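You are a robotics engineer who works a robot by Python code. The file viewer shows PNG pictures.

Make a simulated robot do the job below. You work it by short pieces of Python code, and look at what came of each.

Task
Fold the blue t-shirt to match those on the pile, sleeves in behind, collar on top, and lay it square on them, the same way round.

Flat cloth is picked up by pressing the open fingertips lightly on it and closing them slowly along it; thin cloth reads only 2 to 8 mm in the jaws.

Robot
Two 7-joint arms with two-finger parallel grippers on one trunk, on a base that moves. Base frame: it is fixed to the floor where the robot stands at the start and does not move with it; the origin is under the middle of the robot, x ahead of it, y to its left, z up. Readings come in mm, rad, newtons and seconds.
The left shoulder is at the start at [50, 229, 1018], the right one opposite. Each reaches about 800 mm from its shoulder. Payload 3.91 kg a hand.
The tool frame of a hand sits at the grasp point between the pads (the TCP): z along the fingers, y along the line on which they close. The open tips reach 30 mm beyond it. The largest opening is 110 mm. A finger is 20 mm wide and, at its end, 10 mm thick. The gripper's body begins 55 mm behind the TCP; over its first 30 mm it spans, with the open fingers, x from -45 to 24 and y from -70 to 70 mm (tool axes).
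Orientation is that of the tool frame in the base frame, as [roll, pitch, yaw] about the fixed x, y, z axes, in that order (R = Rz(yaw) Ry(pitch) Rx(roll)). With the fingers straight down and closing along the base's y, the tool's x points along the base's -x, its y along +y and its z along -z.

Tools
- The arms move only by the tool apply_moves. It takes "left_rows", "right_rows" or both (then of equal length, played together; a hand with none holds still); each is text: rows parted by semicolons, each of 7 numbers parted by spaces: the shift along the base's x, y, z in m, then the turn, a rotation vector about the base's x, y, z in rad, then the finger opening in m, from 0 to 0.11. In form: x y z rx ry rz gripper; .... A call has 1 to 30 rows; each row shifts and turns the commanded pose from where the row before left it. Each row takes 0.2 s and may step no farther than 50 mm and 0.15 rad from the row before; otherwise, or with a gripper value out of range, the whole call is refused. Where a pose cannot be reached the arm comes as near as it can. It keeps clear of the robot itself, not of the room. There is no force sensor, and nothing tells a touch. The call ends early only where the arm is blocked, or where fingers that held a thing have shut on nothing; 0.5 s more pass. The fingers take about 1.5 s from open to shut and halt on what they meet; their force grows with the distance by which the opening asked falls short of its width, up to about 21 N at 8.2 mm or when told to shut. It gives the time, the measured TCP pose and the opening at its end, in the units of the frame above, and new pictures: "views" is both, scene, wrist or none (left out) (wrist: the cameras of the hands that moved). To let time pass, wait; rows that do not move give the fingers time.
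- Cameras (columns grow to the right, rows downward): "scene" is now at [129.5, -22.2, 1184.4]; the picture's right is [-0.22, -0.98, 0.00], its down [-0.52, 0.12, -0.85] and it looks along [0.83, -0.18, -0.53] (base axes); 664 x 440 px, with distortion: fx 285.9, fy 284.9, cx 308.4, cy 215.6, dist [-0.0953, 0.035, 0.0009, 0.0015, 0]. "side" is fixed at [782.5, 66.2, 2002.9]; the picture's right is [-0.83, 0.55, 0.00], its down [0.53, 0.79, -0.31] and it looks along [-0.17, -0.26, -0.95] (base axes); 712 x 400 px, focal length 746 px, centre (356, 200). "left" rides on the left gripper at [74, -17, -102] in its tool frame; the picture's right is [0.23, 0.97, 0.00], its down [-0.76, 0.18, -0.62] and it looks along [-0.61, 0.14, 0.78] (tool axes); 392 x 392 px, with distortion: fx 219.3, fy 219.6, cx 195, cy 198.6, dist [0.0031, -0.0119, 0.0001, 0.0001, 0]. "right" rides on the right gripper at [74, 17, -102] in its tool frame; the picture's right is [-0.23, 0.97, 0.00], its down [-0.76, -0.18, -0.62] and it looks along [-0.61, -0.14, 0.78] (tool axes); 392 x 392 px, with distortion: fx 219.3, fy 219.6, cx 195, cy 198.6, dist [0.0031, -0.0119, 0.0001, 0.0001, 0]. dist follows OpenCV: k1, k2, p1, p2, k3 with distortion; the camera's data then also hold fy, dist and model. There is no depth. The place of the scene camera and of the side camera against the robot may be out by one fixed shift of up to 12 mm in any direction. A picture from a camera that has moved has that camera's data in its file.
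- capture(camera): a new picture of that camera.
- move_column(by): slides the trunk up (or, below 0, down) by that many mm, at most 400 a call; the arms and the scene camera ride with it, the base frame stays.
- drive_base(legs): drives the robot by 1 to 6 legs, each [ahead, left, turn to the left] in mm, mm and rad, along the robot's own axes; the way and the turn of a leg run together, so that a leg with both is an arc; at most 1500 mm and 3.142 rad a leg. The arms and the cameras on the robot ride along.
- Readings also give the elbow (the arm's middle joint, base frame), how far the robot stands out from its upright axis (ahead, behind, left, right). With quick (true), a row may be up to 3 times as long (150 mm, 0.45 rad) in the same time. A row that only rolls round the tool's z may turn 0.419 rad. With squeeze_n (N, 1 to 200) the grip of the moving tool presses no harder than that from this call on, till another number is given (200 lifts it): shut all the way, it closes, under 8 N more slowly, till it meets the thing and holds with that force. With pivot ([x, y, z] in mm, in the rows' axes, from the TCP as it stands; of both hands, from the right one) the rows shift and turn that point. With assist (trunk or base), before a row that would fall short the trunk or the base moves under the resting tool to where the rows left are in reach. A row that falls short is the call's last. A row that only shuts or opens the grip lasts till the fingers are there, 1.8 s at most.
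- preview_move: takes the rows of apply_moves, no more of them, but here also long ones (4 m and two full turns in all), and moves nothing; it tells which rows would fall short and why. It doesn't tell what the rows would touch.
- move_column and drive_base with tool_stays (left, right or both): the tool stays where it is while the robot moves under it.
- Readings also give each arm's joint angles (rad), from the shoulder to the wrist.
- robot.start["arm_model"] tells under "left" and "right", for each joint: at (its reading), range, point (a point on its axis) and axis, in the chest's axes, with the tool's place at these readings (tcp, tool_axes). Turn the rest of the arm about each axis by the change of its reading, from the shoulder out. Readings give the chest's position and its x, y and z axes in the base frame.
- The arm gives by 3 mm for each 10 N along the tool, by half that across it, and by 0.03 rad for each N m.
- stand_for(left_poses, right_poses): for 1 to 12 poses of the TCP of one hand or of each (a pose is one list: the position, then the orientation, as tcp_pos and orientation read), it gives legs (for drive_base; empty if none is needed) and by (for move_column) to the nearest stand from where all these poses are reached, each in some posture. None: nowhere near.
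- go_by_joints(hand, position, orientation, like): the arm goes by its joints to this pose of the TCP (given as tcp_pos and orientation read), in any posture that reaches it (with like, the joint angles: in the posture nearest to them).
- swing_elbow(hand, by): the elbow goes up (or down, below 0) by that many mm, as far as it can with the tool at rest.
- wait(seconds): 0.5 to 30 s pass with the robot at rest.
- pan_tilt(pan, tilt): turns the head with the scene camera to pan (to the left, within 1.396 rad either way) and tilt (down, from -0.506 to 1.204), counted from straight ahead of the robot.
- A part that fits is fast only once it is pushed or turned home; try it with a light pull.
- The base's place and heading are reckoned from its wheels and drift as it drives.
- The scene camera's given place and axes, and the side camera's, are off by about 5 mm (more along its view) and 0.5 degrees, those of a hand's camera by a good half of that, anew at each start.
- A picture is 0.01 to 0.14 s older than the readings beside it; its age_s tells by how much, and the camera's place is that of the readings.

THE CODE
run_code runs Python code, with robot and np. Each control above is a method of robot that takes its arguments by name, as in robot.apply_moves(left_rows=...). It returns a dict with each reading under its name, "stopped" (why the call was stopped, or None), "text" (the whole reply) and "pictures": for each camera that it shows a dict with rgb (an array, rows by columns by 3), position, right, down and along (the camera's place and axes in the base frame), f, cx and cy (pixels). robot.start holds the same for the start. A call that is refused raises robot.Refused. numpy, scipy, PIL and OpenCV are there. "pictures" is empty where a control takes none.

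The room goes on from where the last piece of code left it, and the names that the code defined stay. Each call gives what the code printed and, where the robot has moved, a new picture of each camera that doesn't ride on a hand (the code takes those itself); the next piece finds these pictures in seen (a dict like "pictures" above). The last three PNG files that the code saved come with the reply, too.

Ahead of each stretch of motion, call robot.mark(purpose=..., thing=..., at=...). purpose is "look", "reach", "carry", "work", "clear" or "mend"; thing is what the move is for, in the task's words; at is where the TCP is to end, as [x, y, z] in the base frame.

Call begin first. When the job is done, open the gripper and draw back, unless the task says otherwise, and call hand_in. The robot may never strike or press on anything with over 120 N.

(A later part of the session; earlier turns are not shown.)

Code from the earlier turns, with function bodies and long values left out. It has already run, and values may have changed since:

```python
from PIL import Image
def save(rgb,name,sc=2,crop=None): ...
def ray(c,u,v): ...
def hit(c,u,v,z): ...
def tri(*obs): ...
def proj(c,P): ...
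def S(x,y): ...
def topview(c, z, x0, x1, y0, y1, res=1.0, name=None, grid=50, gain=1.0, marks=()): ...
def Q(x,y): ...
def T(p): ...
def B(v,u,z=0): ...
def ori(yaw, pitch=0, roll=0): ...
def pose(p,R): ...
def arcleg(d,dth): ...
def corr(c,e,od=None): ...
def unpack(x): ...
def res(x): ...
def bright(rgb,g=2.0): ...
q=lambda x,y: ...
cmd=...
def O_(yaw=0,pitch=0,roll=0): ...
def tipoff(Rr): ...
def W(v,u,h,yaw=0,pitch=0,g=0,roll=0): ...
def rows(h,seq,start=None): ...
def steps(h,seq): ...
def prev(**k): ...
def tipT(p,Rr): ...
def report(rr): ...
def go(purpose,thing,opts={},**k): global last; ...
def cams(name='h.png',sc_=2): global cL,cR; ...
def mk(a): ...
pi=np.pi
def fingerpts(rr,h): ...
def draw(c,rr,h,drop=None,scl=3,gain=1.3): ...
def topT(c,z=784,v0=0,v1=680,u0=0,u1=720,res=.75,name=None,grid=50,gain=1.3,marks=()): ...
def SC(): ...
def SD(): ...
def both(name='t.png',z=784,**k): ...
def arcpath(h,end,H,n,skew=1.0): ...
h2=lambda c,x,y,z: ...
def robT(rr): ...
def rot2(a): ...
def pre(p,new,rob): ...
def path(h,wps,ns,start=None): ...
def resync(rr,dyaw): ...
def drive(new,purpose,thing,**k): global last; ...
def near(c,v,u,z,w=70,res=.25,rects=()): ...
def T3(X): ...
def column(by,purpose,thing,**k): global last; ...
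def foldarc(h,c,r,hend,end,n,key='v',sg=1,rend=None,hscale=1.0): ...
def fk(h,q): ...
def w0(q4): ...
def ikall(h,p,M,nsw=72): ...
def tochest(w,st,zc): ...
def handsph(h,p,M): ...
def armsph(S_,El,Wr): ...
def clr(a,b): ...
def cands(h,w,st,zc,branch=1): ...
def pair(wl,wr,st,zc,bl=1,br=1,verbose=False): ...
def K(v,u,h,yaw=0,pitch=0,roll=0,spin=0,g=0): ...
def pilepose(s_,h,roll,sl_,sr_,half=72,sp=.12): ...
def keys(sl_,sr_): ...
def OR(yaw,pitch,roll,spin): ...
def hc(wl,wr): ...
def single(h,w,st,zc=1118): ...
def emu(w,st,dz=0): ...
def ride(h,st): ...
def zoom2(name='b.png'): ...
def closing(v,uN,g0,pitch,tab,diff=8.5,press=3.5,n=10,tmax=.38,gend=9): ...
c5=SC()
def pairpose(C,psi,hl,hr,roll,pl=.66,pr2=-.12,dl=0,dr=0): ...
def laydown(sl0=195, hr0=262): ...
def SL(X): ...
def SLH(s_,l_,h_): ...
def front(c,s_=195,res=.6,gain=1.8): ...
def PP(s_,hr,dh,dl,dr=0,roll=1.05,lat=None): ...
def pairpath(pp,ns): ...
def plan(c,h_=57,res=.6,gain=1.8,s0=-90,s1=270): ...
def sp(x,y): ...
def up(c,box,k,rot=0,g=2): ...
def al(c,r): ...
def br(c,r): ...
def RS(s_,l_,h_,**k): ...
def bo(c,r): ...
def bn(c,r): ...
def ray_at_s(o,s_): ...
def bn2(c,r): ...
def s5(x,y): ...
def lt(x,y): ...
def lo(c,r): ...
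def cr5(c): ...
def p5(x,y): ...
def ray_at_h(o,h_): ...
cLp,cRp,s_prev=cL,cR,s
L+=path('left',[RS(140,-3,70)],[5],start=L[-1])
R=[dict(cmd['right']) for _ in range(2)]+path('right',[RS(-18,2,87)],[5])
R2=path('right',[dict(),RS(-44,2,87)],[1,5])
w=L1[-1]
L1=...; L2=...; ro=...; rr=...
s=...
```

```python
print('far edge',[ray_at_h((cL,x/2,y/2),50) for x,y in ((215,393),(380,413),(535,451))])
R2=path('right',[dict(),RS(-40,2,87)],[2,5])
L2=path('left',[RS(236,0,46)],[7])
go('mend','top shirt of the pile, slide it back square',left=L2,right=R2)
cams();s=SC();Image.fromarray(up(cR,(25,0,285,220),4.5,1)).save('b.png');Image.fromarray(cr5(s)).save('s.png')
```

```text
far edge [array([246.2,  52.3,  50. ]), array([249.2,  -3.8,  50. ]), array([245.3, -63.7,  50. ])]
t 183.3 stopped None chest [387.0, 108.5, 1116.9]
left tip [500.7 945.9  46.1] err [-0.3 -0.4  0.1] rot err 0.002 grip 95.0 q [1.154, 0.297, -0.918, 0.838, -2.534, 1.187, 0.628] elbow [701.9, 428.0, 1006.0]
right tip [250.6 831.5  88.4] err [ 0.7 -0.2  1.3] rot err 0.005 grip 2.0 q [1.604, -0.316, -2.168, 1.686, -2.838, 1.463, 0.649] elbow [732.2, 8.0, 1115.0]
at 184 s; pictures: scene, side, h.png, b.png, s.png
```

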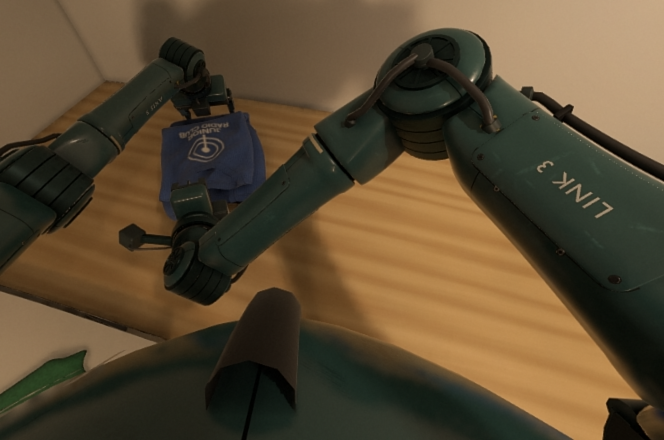

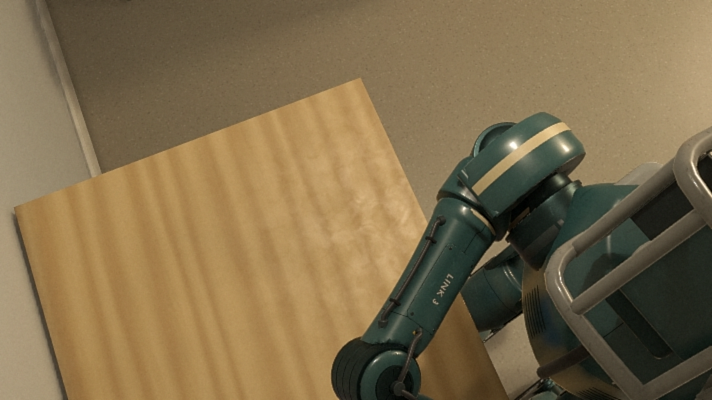

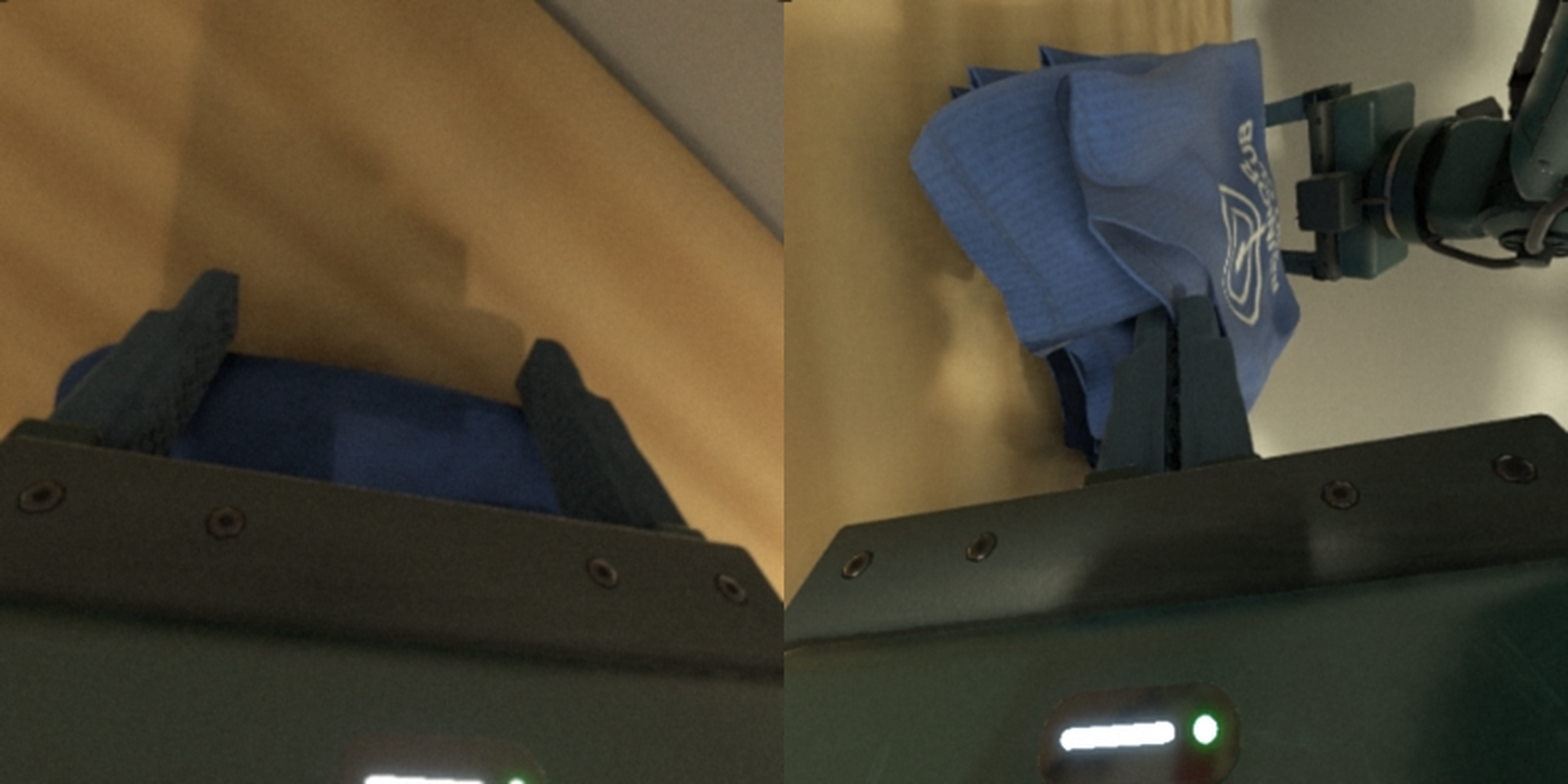

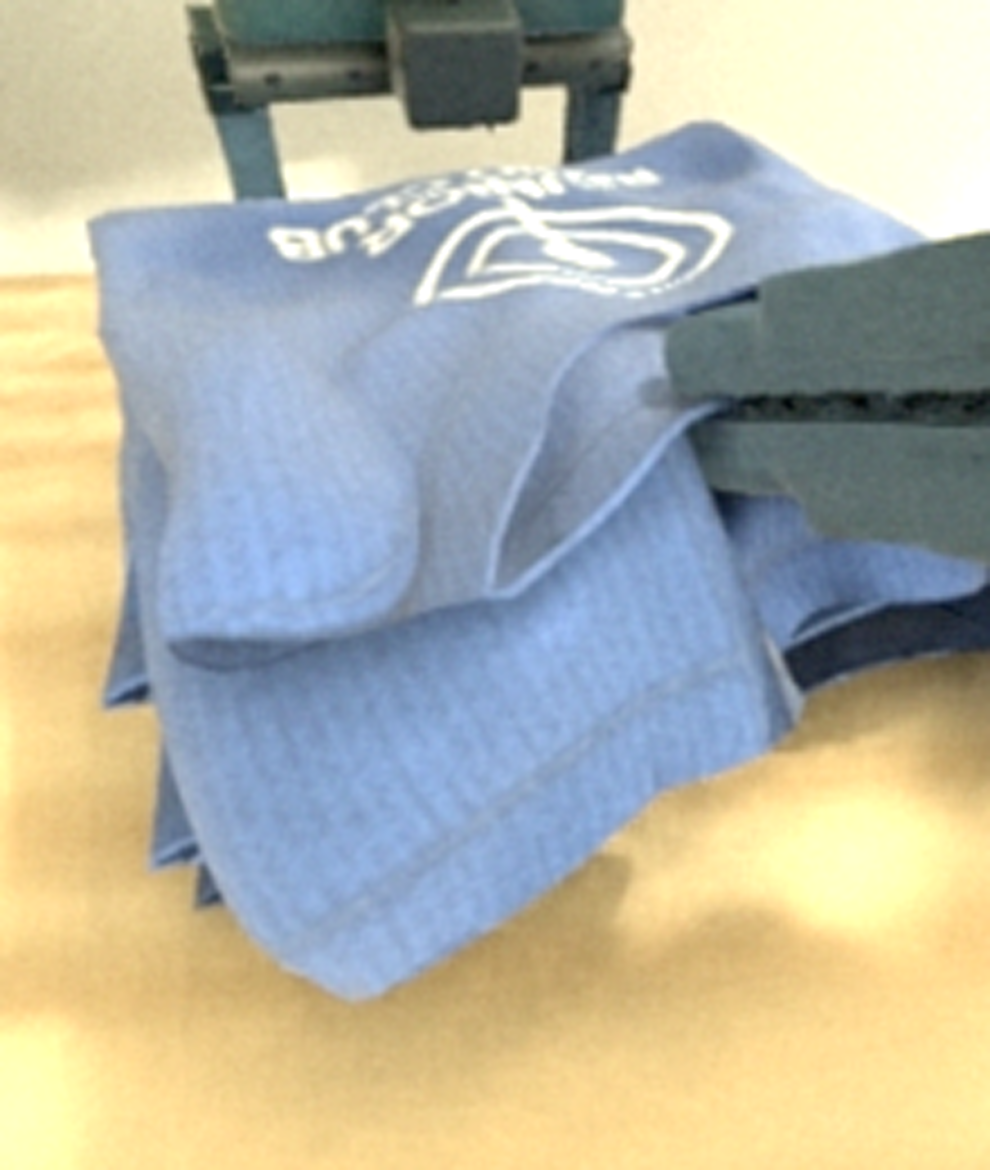

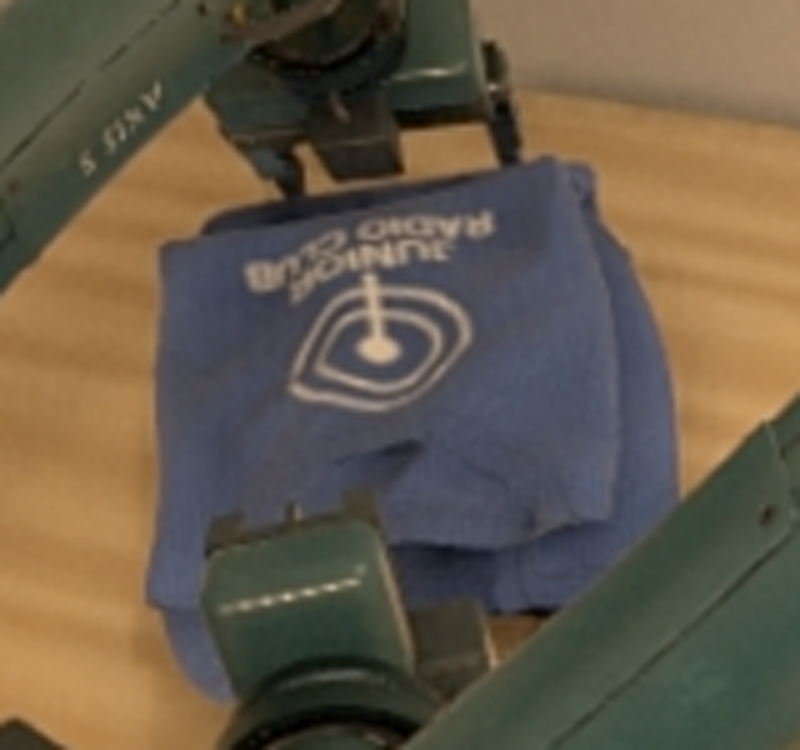

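```python
fe=[ray_at_h((cL,x/2,y/2),50) for x,y in ((232,353),(380,373),(520,406))];print(fe)
rem=fe[1][0]-218.2;print(rem)
print('shoulder corners',ray_at_h((cR,(1041-784)/2,45/2),48),ray_at_h((cR,(969-784)/2,68/2),29),ray_at_h((cR,(951-784)/2,87/2),10))
if 3<rem<16:
    L2=path('left',[RS(236-rem,0,46)],[3]);R2=path('right',[RS(-40-rem,2,87)],[3])
    go('mend','top shirt of the pile, slide it back square',left=L2,right=R2)
    cams();s=SC();Image.fromarray(up(cR,(25,0,285,220),4.5,1)).save('b.png');Image.fromarray(np.hstack([cr5(c5),cr5(s)])).save('s.png')
```

```text
[array([225.8,  49.1,  50. ]), array([228.5,  -1. ,  50. ]), array([226.2, -54. ,  50. ])]
10.300000000000011
shoulder corners [-7.4 94.6 48. ] [-23.4  93.   29. ] [-14.2  92.1  10. ]
t 184.7 stopped None chest [387.0, 108.4, 1116.9]
left tip [491.8 941.5  46.5] err [ 0.1 -0.5  0.5] rot err 0.004 grip 95.0 q [1.127, 0.328, -0.922, 0.922, -2.539, 1.22, 0.661] elbow [697.2, 437.1, 1000.1]
right tip [240.8 827.7  88.4] err [0.4 0.5 1.3] rot err 0.004 grip 2.0 q [1.602, -0.323, -2.166, 1.714, -2.838, 1.494, 0.656] elbow [731.0, 10.1, 1115.0]
at 186 s; pictures: scene, side, h.png, b.png, s.png
```

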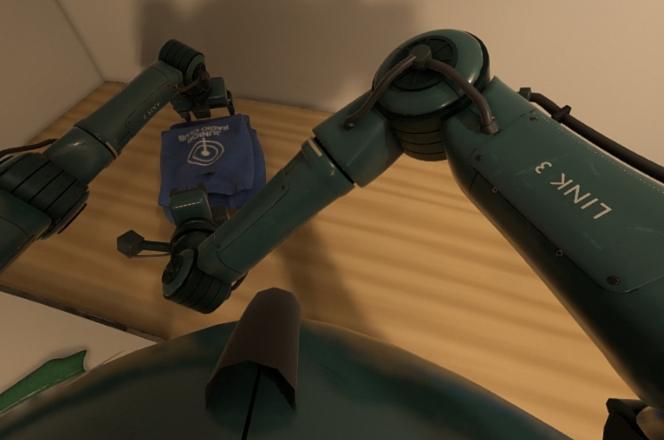

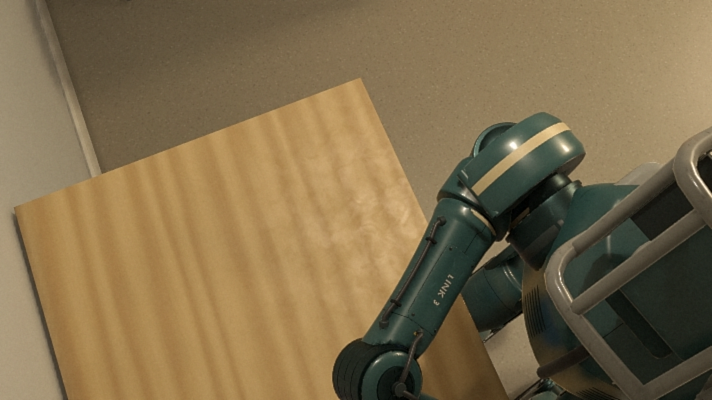

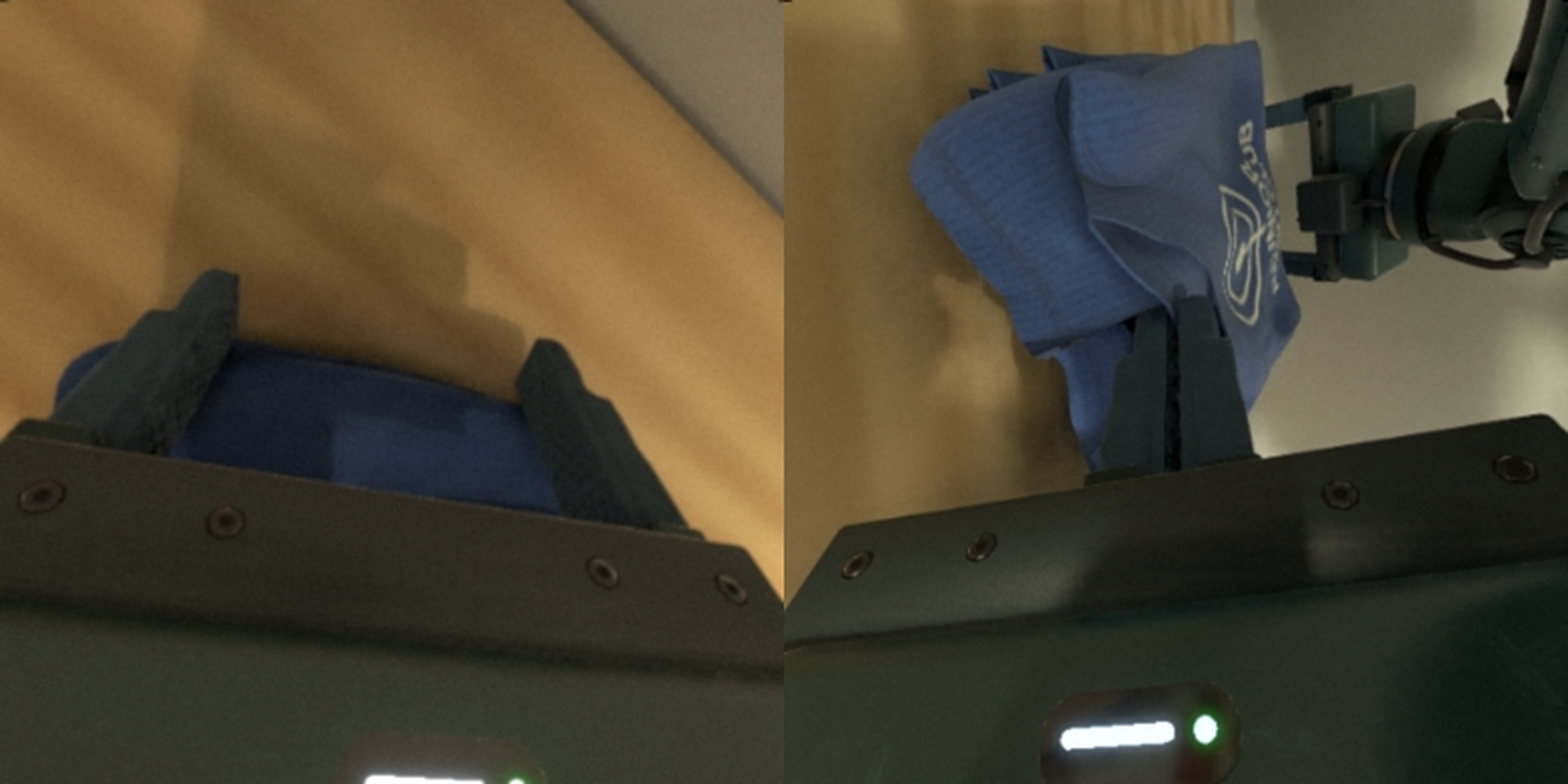

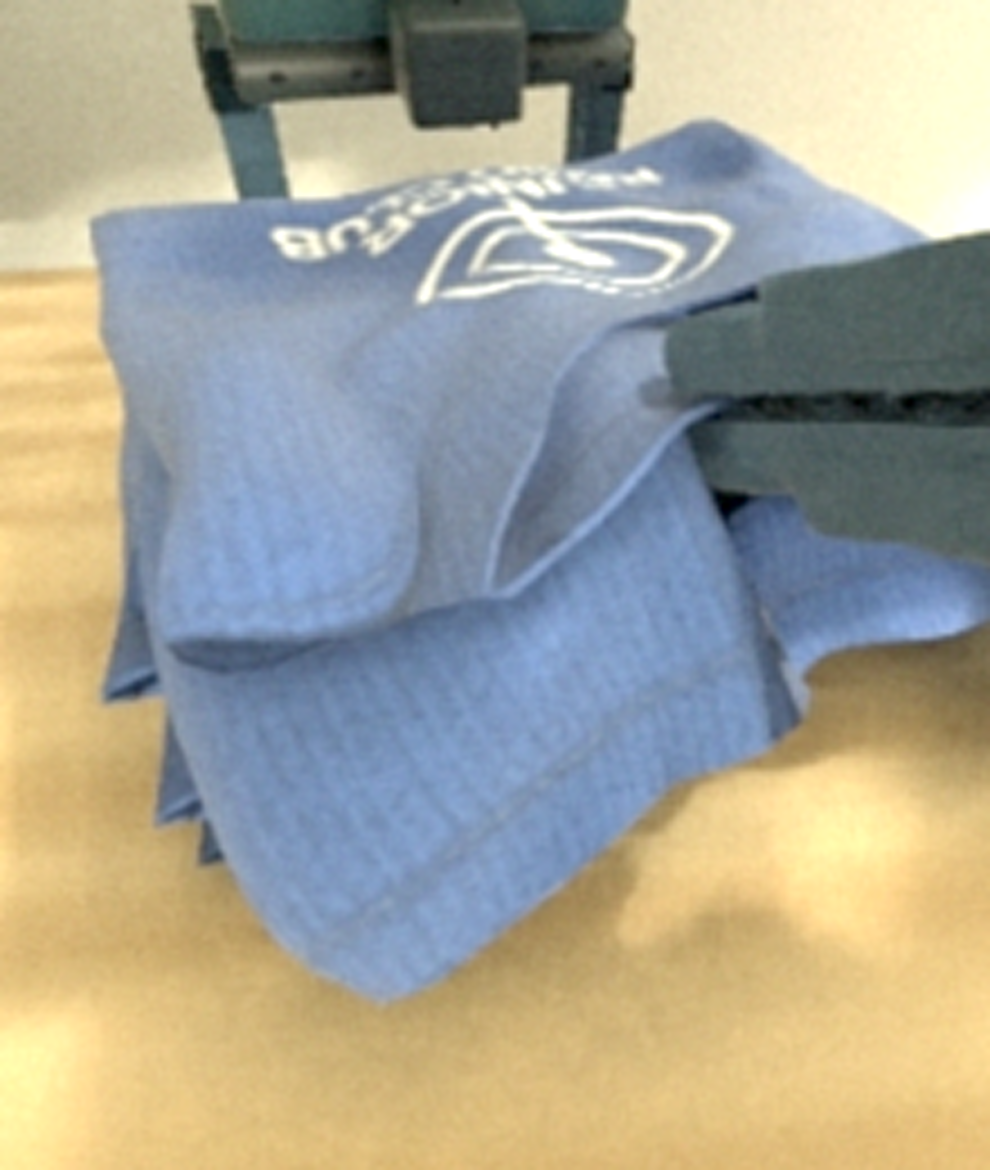

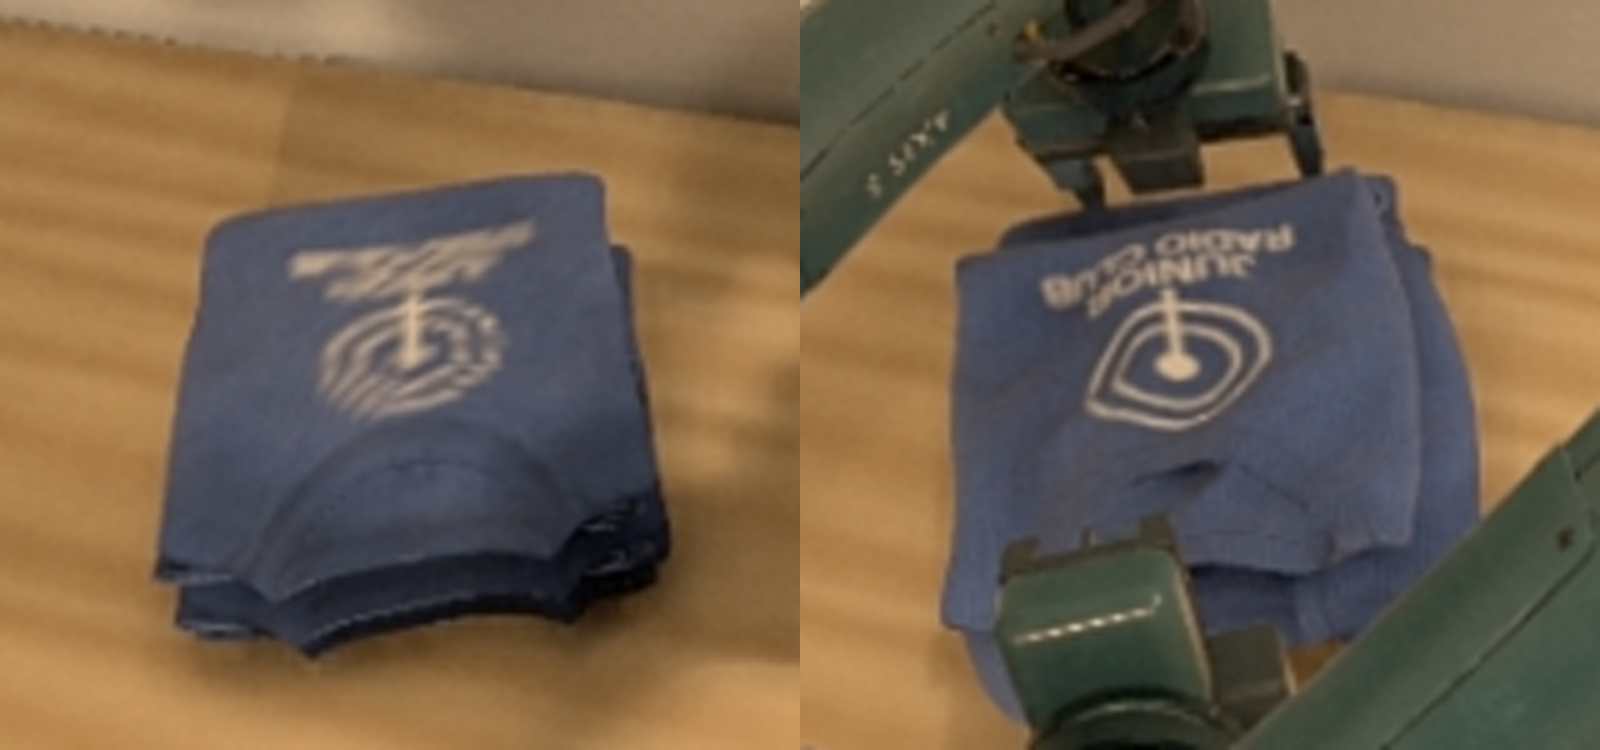

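```python
L1=path('left',[RS(238,0,62),RS(222,12,125,roll=.62),RS(90,85,150,roll=.85,spin=pi+.8,pitch=.4,g=75),RS(-40,140,128,roll=1.05,spin=pi+.15,pitch=.7,g=65),RS(-85,140,88,roll=1.1,spin=pi,pitch=.75,g=60)],[2,3,7,6,4])
print([hc(l,cmd['right']) for l in L1])
rr=prev(left=L1)
if 'every row' in rr['text'] and min(hc(l,cmd['right']) for l in L1)>18:
    go('mend','folded blue t-shirt, regrip its left corner',left=L1)
    cams();s=SC();Image.fromarray(up(cL,(85,0,305,220),4.5,-1)).save('a.png');Image.fromarray(cr5(s)).save('s.png')
```

```text
[175, 185, 192, 201, 201, 192, 182, 168, 150, 134, 123, 118, 109, 91, 80, 76, 80, 79, 75, 71, 67, 65]
{'left': (np.float64(28.6), 0.141)}
every row is in reach
t 192.1 stopped None chest [387.1, 108.4, 1116.4]
left tip [150.6 937.1  87.9] err [-0.3 -0.3 -0.2] rot err 0.007 grip 59.0 q [1.676, 1.888, -2.358, 2.258, -2.62, -0.178, -0.738] elbow [331.0, 634.1, 1093.9]
right tip [241.  827.7  88.4] err [0.6 0.5 1.3] rot err 0.004 grip 2.0 q [1.604, -0.321, -2.164, 1.714, -2.836, 1.494, 0.654] elbow [731.0, 10.1, 1115.0]
at 192 s; pictures: scene, side, h.png, a.png, s.png
```

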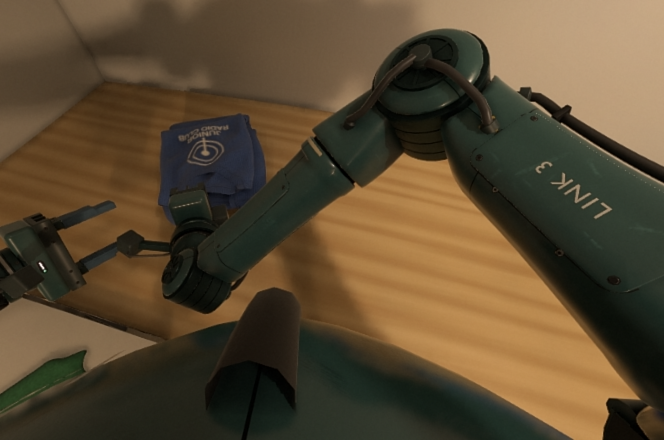

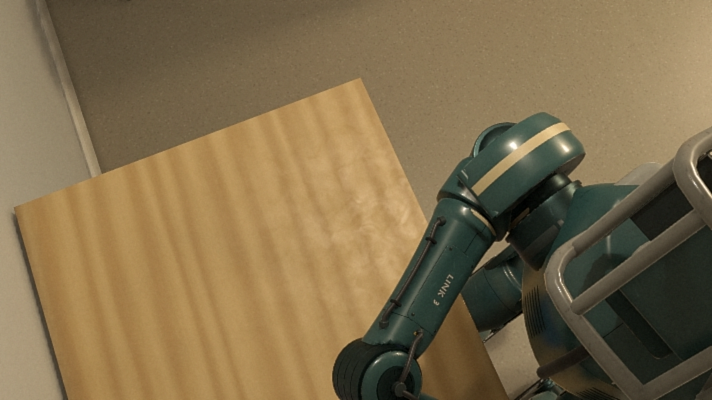

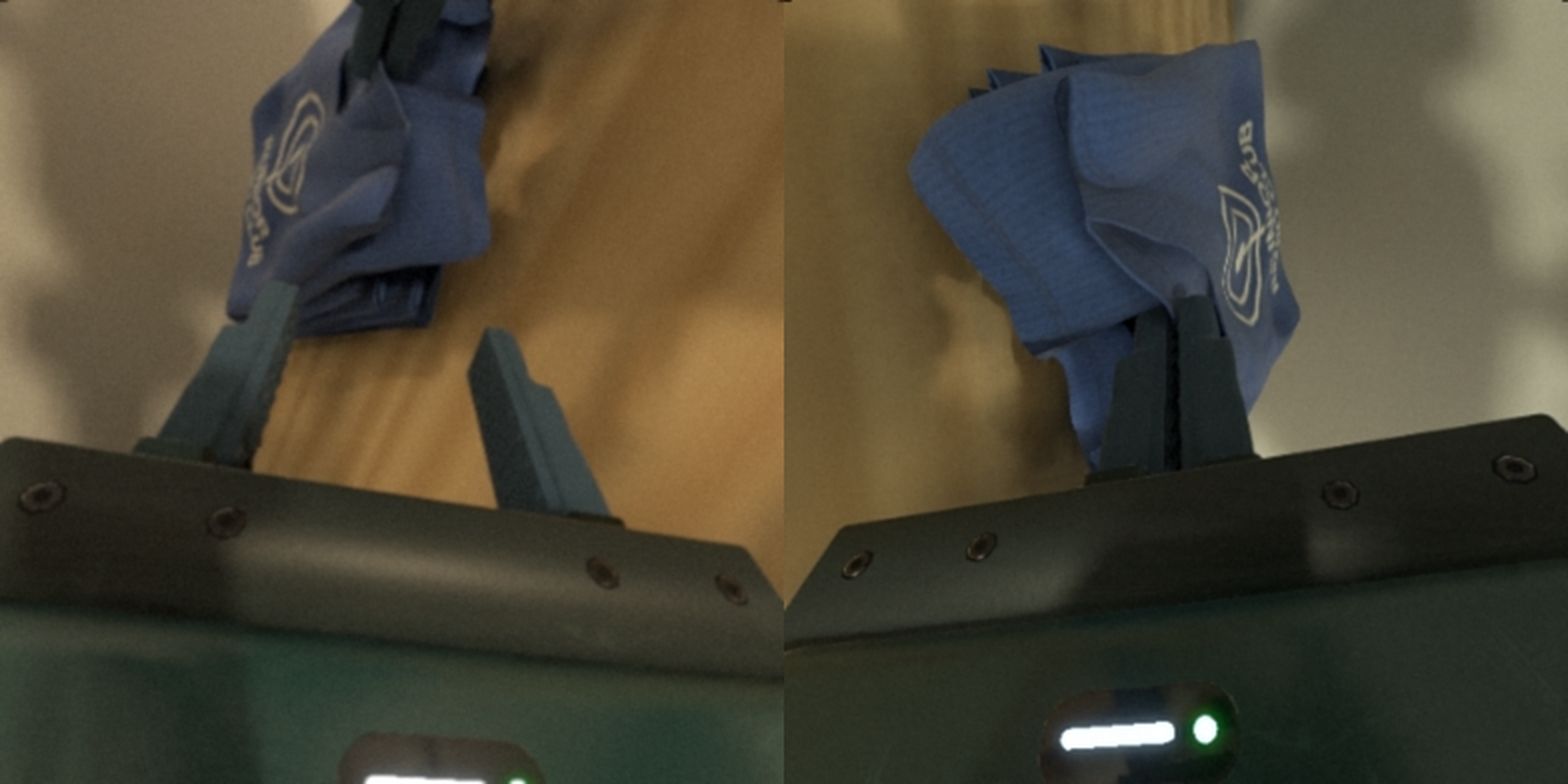

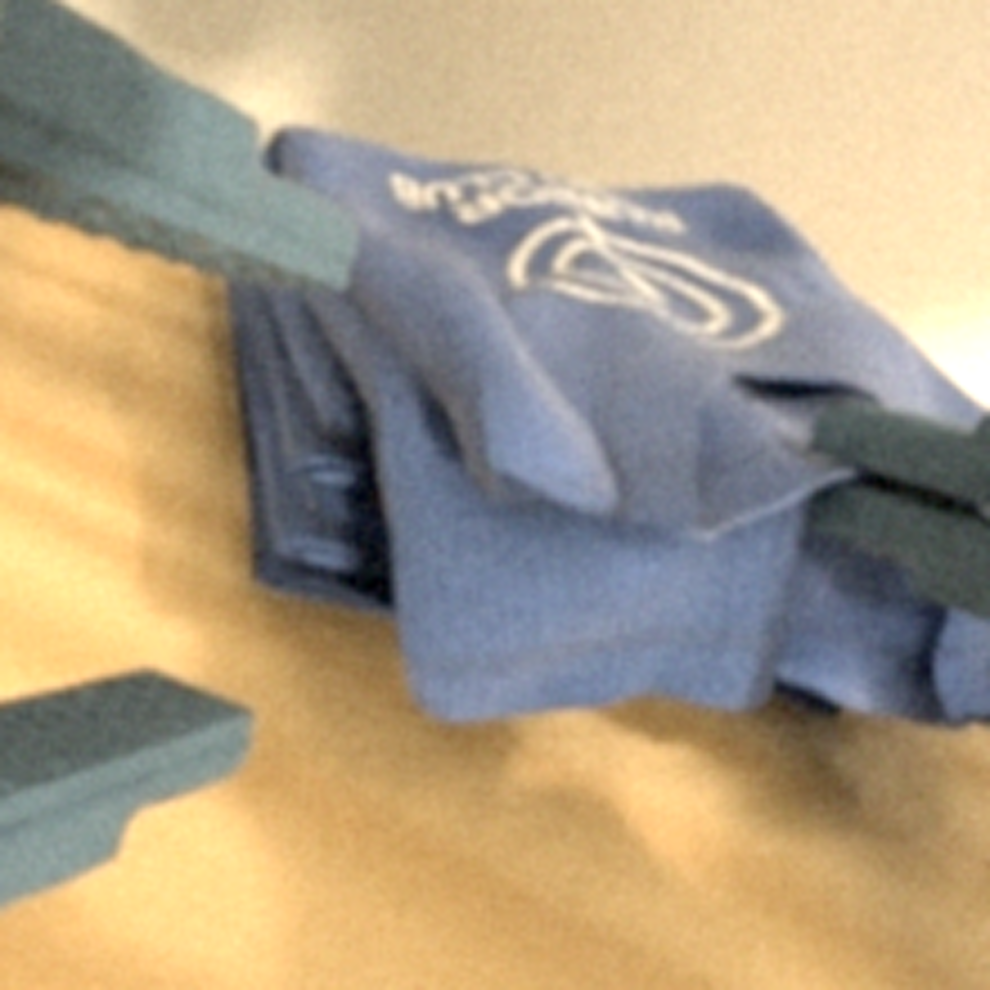

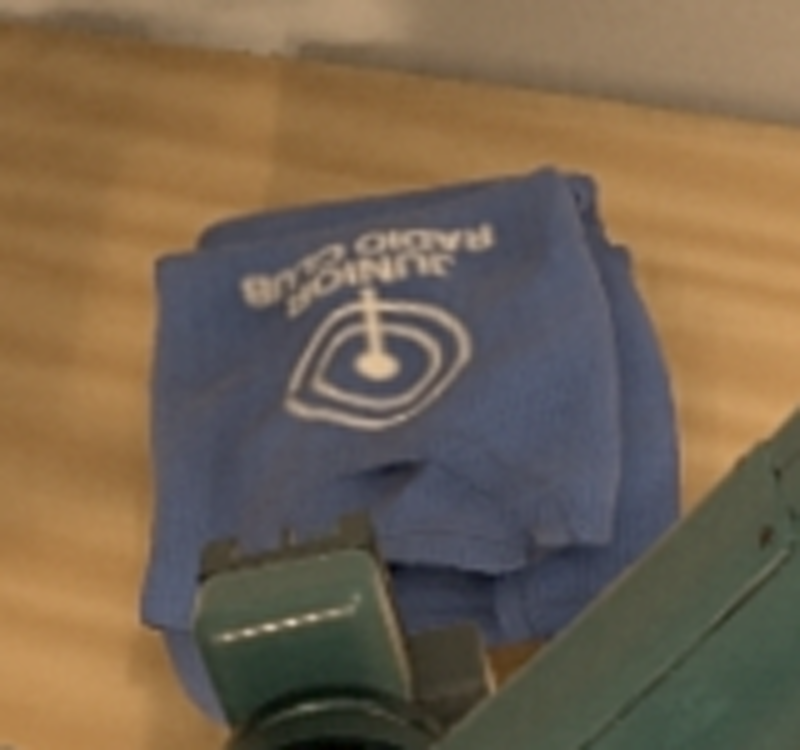

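```python
def a4(c,r): return (cL,85+r/4.5,(989-c)/4.5)
def b4(c,r): return (cR,25+(1169-r)/4.5,c/4.5)
for n,o in (('hemcornerL',[a4(445,718),b4(385,1000)]),('flapend',[a4(755,705),b4(770,745)]),('shL',[a4(490,470),b4(168,640),s5(140,622)]),('neckL',[a4(705,540),b4(497,597)]),('farL',[a4(285,130),b4(92,220),s5(158,260)]),('farR',[a4(725,185),b4(712,122),s5(553,170)]),('print',[a4(628,275),b4(580,255),s5(376,364)]),('stitchL',[a4(415,680),b4(310,945)]),('flapRend',[a4(945,720),s5(503,640)]),('hemmid',[a4(790,680),b4(815,660)])):
    x=tri(*o);print(n,SL(x[0]),[float(k) for k in x[1]])
print('shR',[ray_at_h(s5(612,542),h_) for h_ in (70,78,86)],'neckR',[ray_at_h(s5(525,568),h_) for h_ in (75,83)])
print('right side',[ray_at_h(s5(*p),64) for p in ((625,250),(660,340),(678,430),(678,510))])
Image.fromarray(np.hstack([plan(c5,53,s0=-110,s1=250),plan(s,85,s0=-110,s1=250),plan(s,64,s0=-110,s1=250)])).save('c.png')
```

```text
hemcornerL [-71.5  69.2  29. ] [1.3, 1.3]
flapend [-80.4  17.8  53. ] [1.8, 1.8]
shL [-61.9  80.   84.2] [1.4, 2.0, 1.1]
neckL [-78.2  47.8  87.5] [1.0, 1.0]
farL [135.9  93.7  89.5] [2.1, 2.4, 0.7]
farR [152.5 -78.2  97.6] [4.3, 4.8, 1.1]
print [54.3 -0.2 86.7] [4.8, 4.1, 1.5]
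stitchL [-63.6  75.4  33. ] [0.2, 0.2]
flapRend [-66.1 -38.3  47.5] [0.6, 0.6]
hemmid [-69.3   3.7  52.7] [0.8, 0.8]
shR [array([-45.3, -83.7,  70. ]), array([-52.4, -84.2,  78. ]), array([-59.6, -84.8,  86. ])] neckR [array([-56.2, -52.1,  75. ]), array([-63.3, -53.3,  83. ])]
right side [array([ 133.6, -102.4,   64. ]), array([  69.7, -112.3,   64. ]), array([  14.6, -113.8,   64. ]), array([ -28.3, -109.3,   64. ])]
at 192 s; pictures: c.png
```

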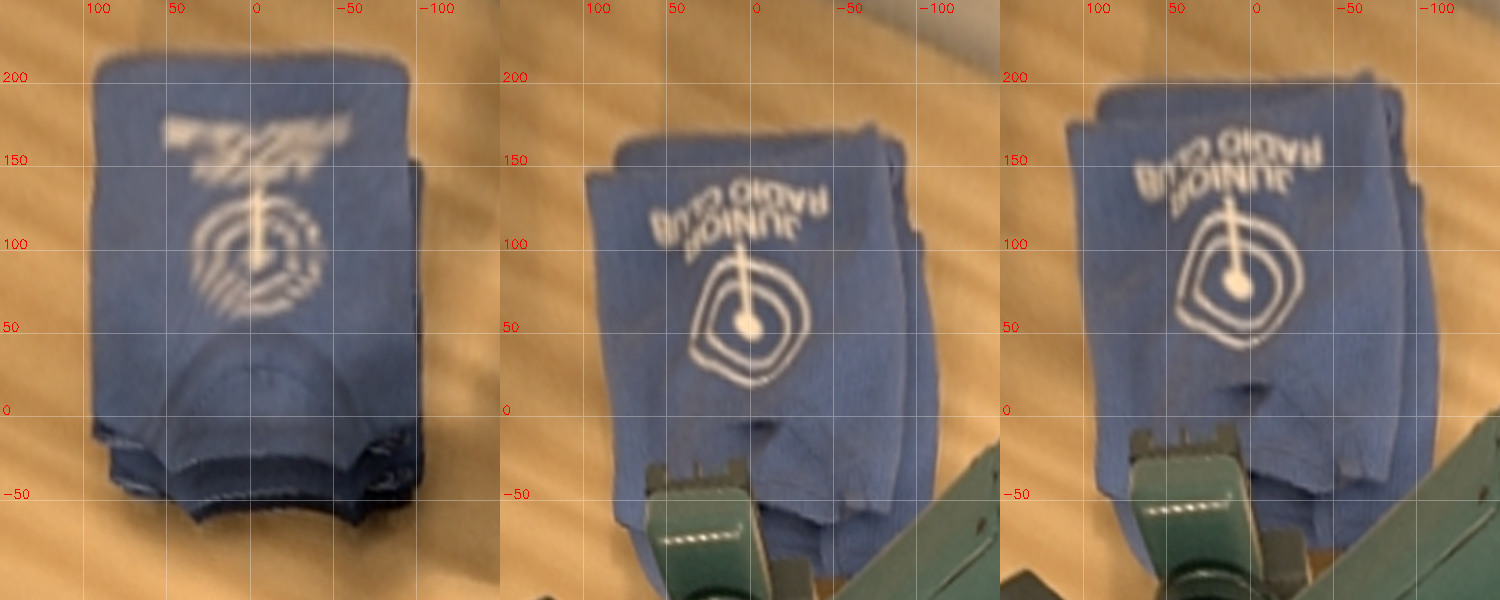

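```python
R=path('right',[dict(g=20),dict(g=20),RS(-88,-3,95,g=22),RS(-90,-45,80,g=78,roll=1.14),RS(-74,-70,66,g=95,roll=1.1)],[2,1,4,4,3])
L=[dict(cmd['left']) for _ in range(7)]+path('left',[RS(-76,108,66,g=95,pitch=.66)],[7])
print([hc(l,r) for l,r in zip(L,R)])
def corners(w):
    return [SL(w['p']+w['R'].apply([x,y*w['g']/2,30])) for y in (-1,1) for x in (-10,10)]
print(corners(L[-1]),corners(R[-1]))
rr=prev(left=L,right=R)
if 'every row' in rr['text'] and min(hc(l,r) for l,r in zip(L,R))>18:
    go('mend','folded blue t-shirt, regrip both corners',right=R,left=L)
    cams();s=SC();Image.fromarray(np.hstack([up(cL,(85,0,305,220),3.6,-1),up(cR,(45,0,265,220),3.6,1)])).save('a.png');Image.fromarray(cr5(s)).save('s.png')
```

```text
[65, 65, 65, 62, 59, 58, 62, 63, 68, 73, 76, 78, 80, 82]
[array([-54.4, 108. , 108.3]), array([-65.4,  92.2, 113.9]), array([-97.5, 108. ,  23.7]), array([-108.5,   92.2,   29.2])] [array([-94.9, -76.4,  23.3]), array([-97. , -56.5,  24.4]), array([-51.8, -76.4, 108. ]), array([-53.9, -56.5, 109.1])]
{'left': (np.float64(5.9), 0.013), 'right': (np.float64(13.1), 0.02)}
every row is in reach
t 195.7 stopped None chest [387.3, 108.4, 1116.6]
left tip [172.6 911.7  65.9] err [-0.  -0.4 -0.3] rot err 0.009 grip 95.2 q [1.728, 1.676, -2.548, 2.3, -1.208, -0.339, -2.126] elbow [393.1, 648.0, 1096.8]
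right tip [250.1 752.2  67.4] err [0.7 0.1 1.3] rot err 0.006 grip 95.6 q [1.635, -0.122, -2.208, 1.958, -2.843, 1.475, 0.702] elbow [751.0, -49.0, 1124.9]
at 196 s; pictures: scene, side, h.png, a.png, s.png
```

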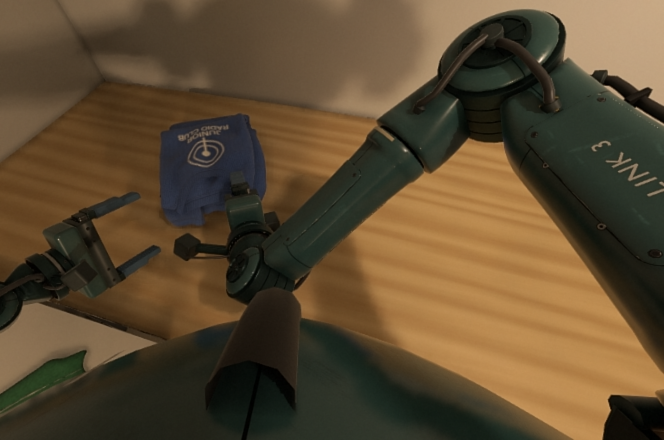

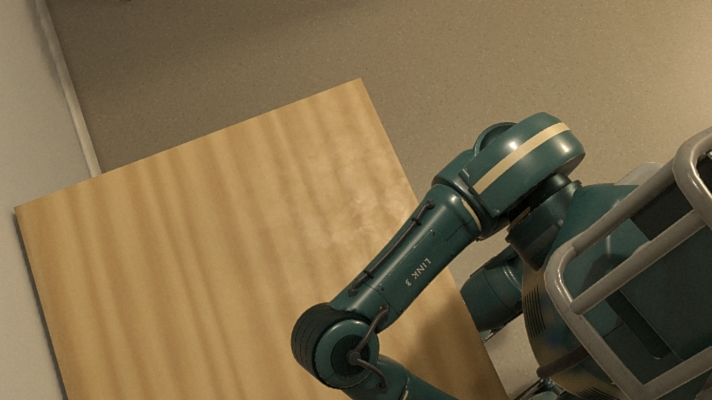

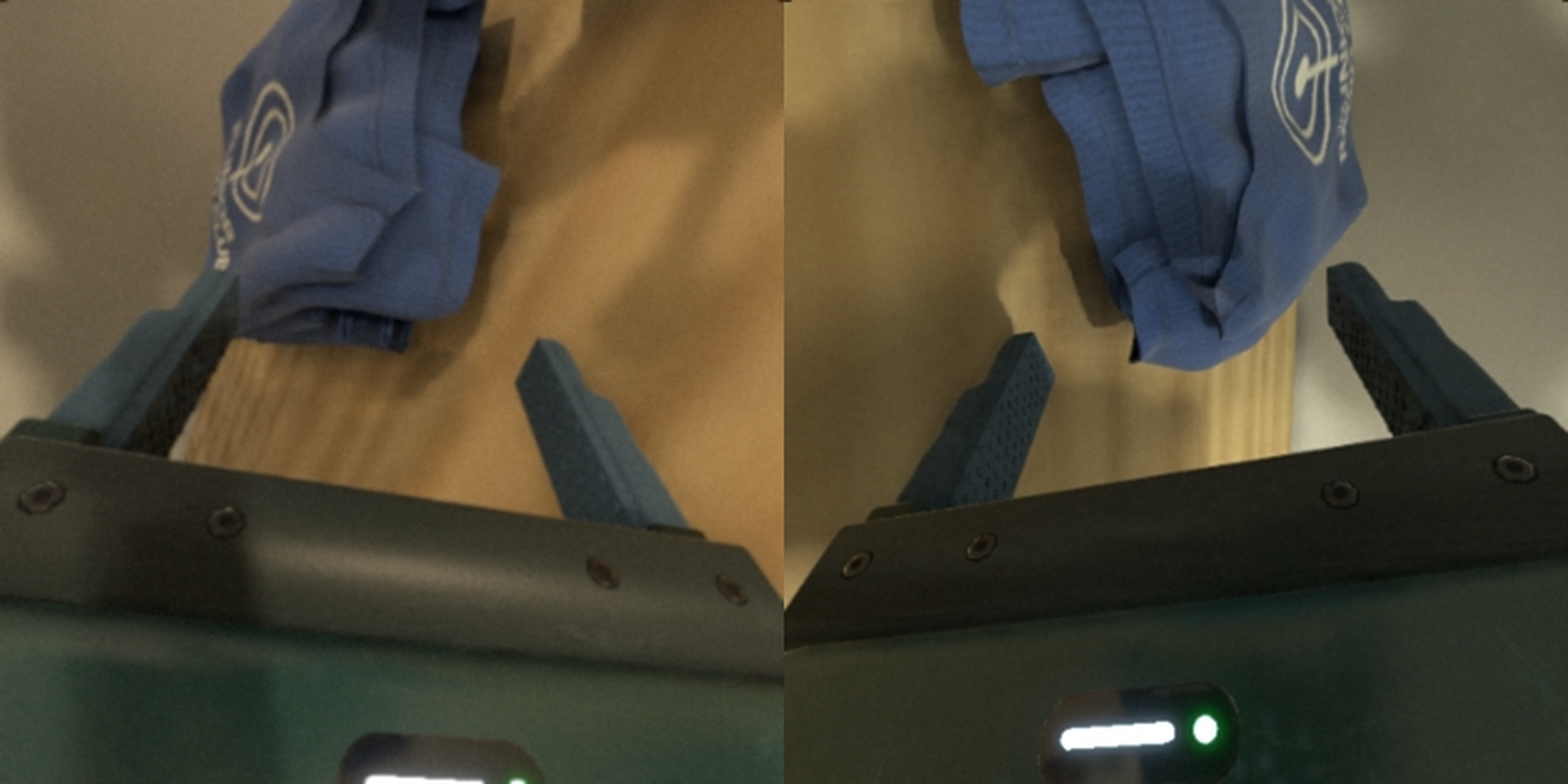

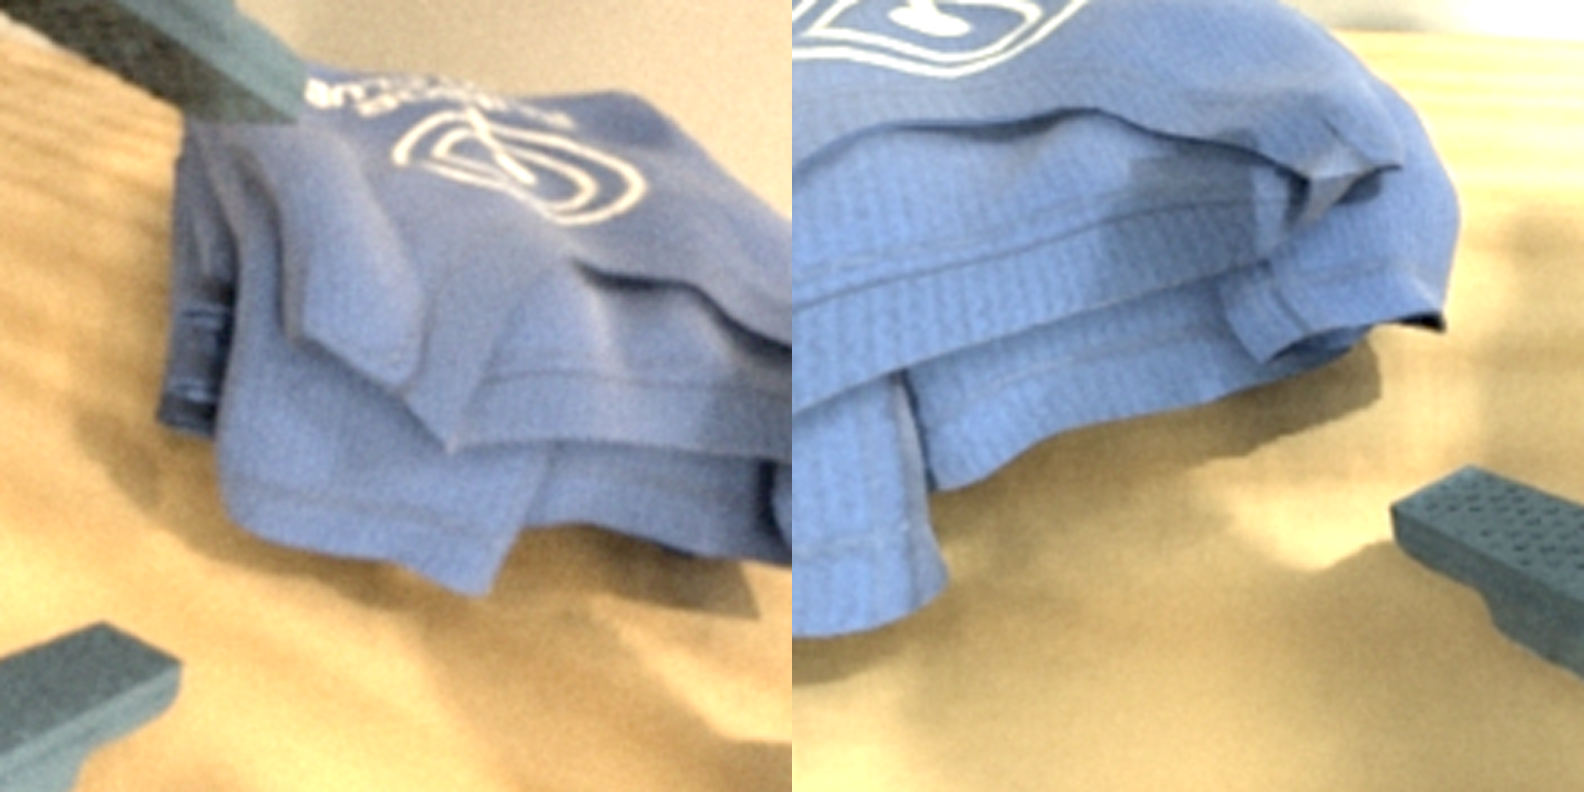

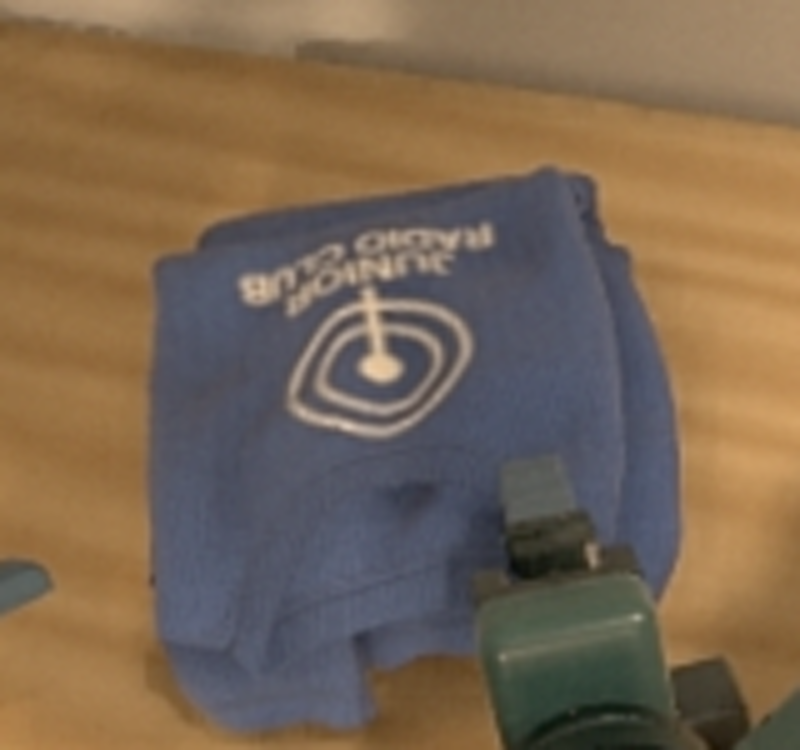

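```python
L=path('left',[RS(-58,90,60),RS(-30,63,60),RS(-31,62,70,g=60),RS(-33,61,75,g=30)],[3,3,3,3])
R=path('right',[RS(-56,-70,64),RS(-29,-70,64),RS(-29,-70,71,g=60),RS(-28,-70,75,g=30)],[3,3,3,3])
print([hc(l,r) for l,r in zip(L,R)])
rr=prev(left=L,right=R)
if 'every row' in rr['text'] and min(hc(l,r) for l,r in zip(L,R))>18:
    go('mend','folded blue t-shirt, regrip both corners',right=R,left=L)
    cams();s=SC();Image.fromarray(np.hstack([up(cL,(85,0,305,260),3.4,-1),up(cR,(65,0,285,260),3.4,1)])).save('a.png');Image.fromarray(cr5(s)).save('s.png')
```

```text
[77, 71, 64, 54, 43, 37, 37, 36, 36, 36, 36, 36]
{'left': (np.float64(16.4), 0), 'right': (np.float64(11.4), 0)}
every row is in reach
t 198.7 stopped None chest [387.1, 108.4, 1117.0]
left tip [231.1 888.   74.5] err [-0.2  0.4 -0.6] rot err 0.007 grip 29.0 q [1.475, 1.421, -2.217, 2.255, -0.826, -0.456, -2.339] elbow [472.0, 646.0, 1099.1]
right tip [291.8 771.4  76.1] err [ 0.7 -0.2  1. ] rot err 0.008 grip 29.6 q [1.672, -0.103, -2.197, 1.838, -2.817, 1.325, 0.653] elbow [752.0, -55.9, 1136.0]
at 199 s; pictures: scene, side, h.png, a.png, s.png
```

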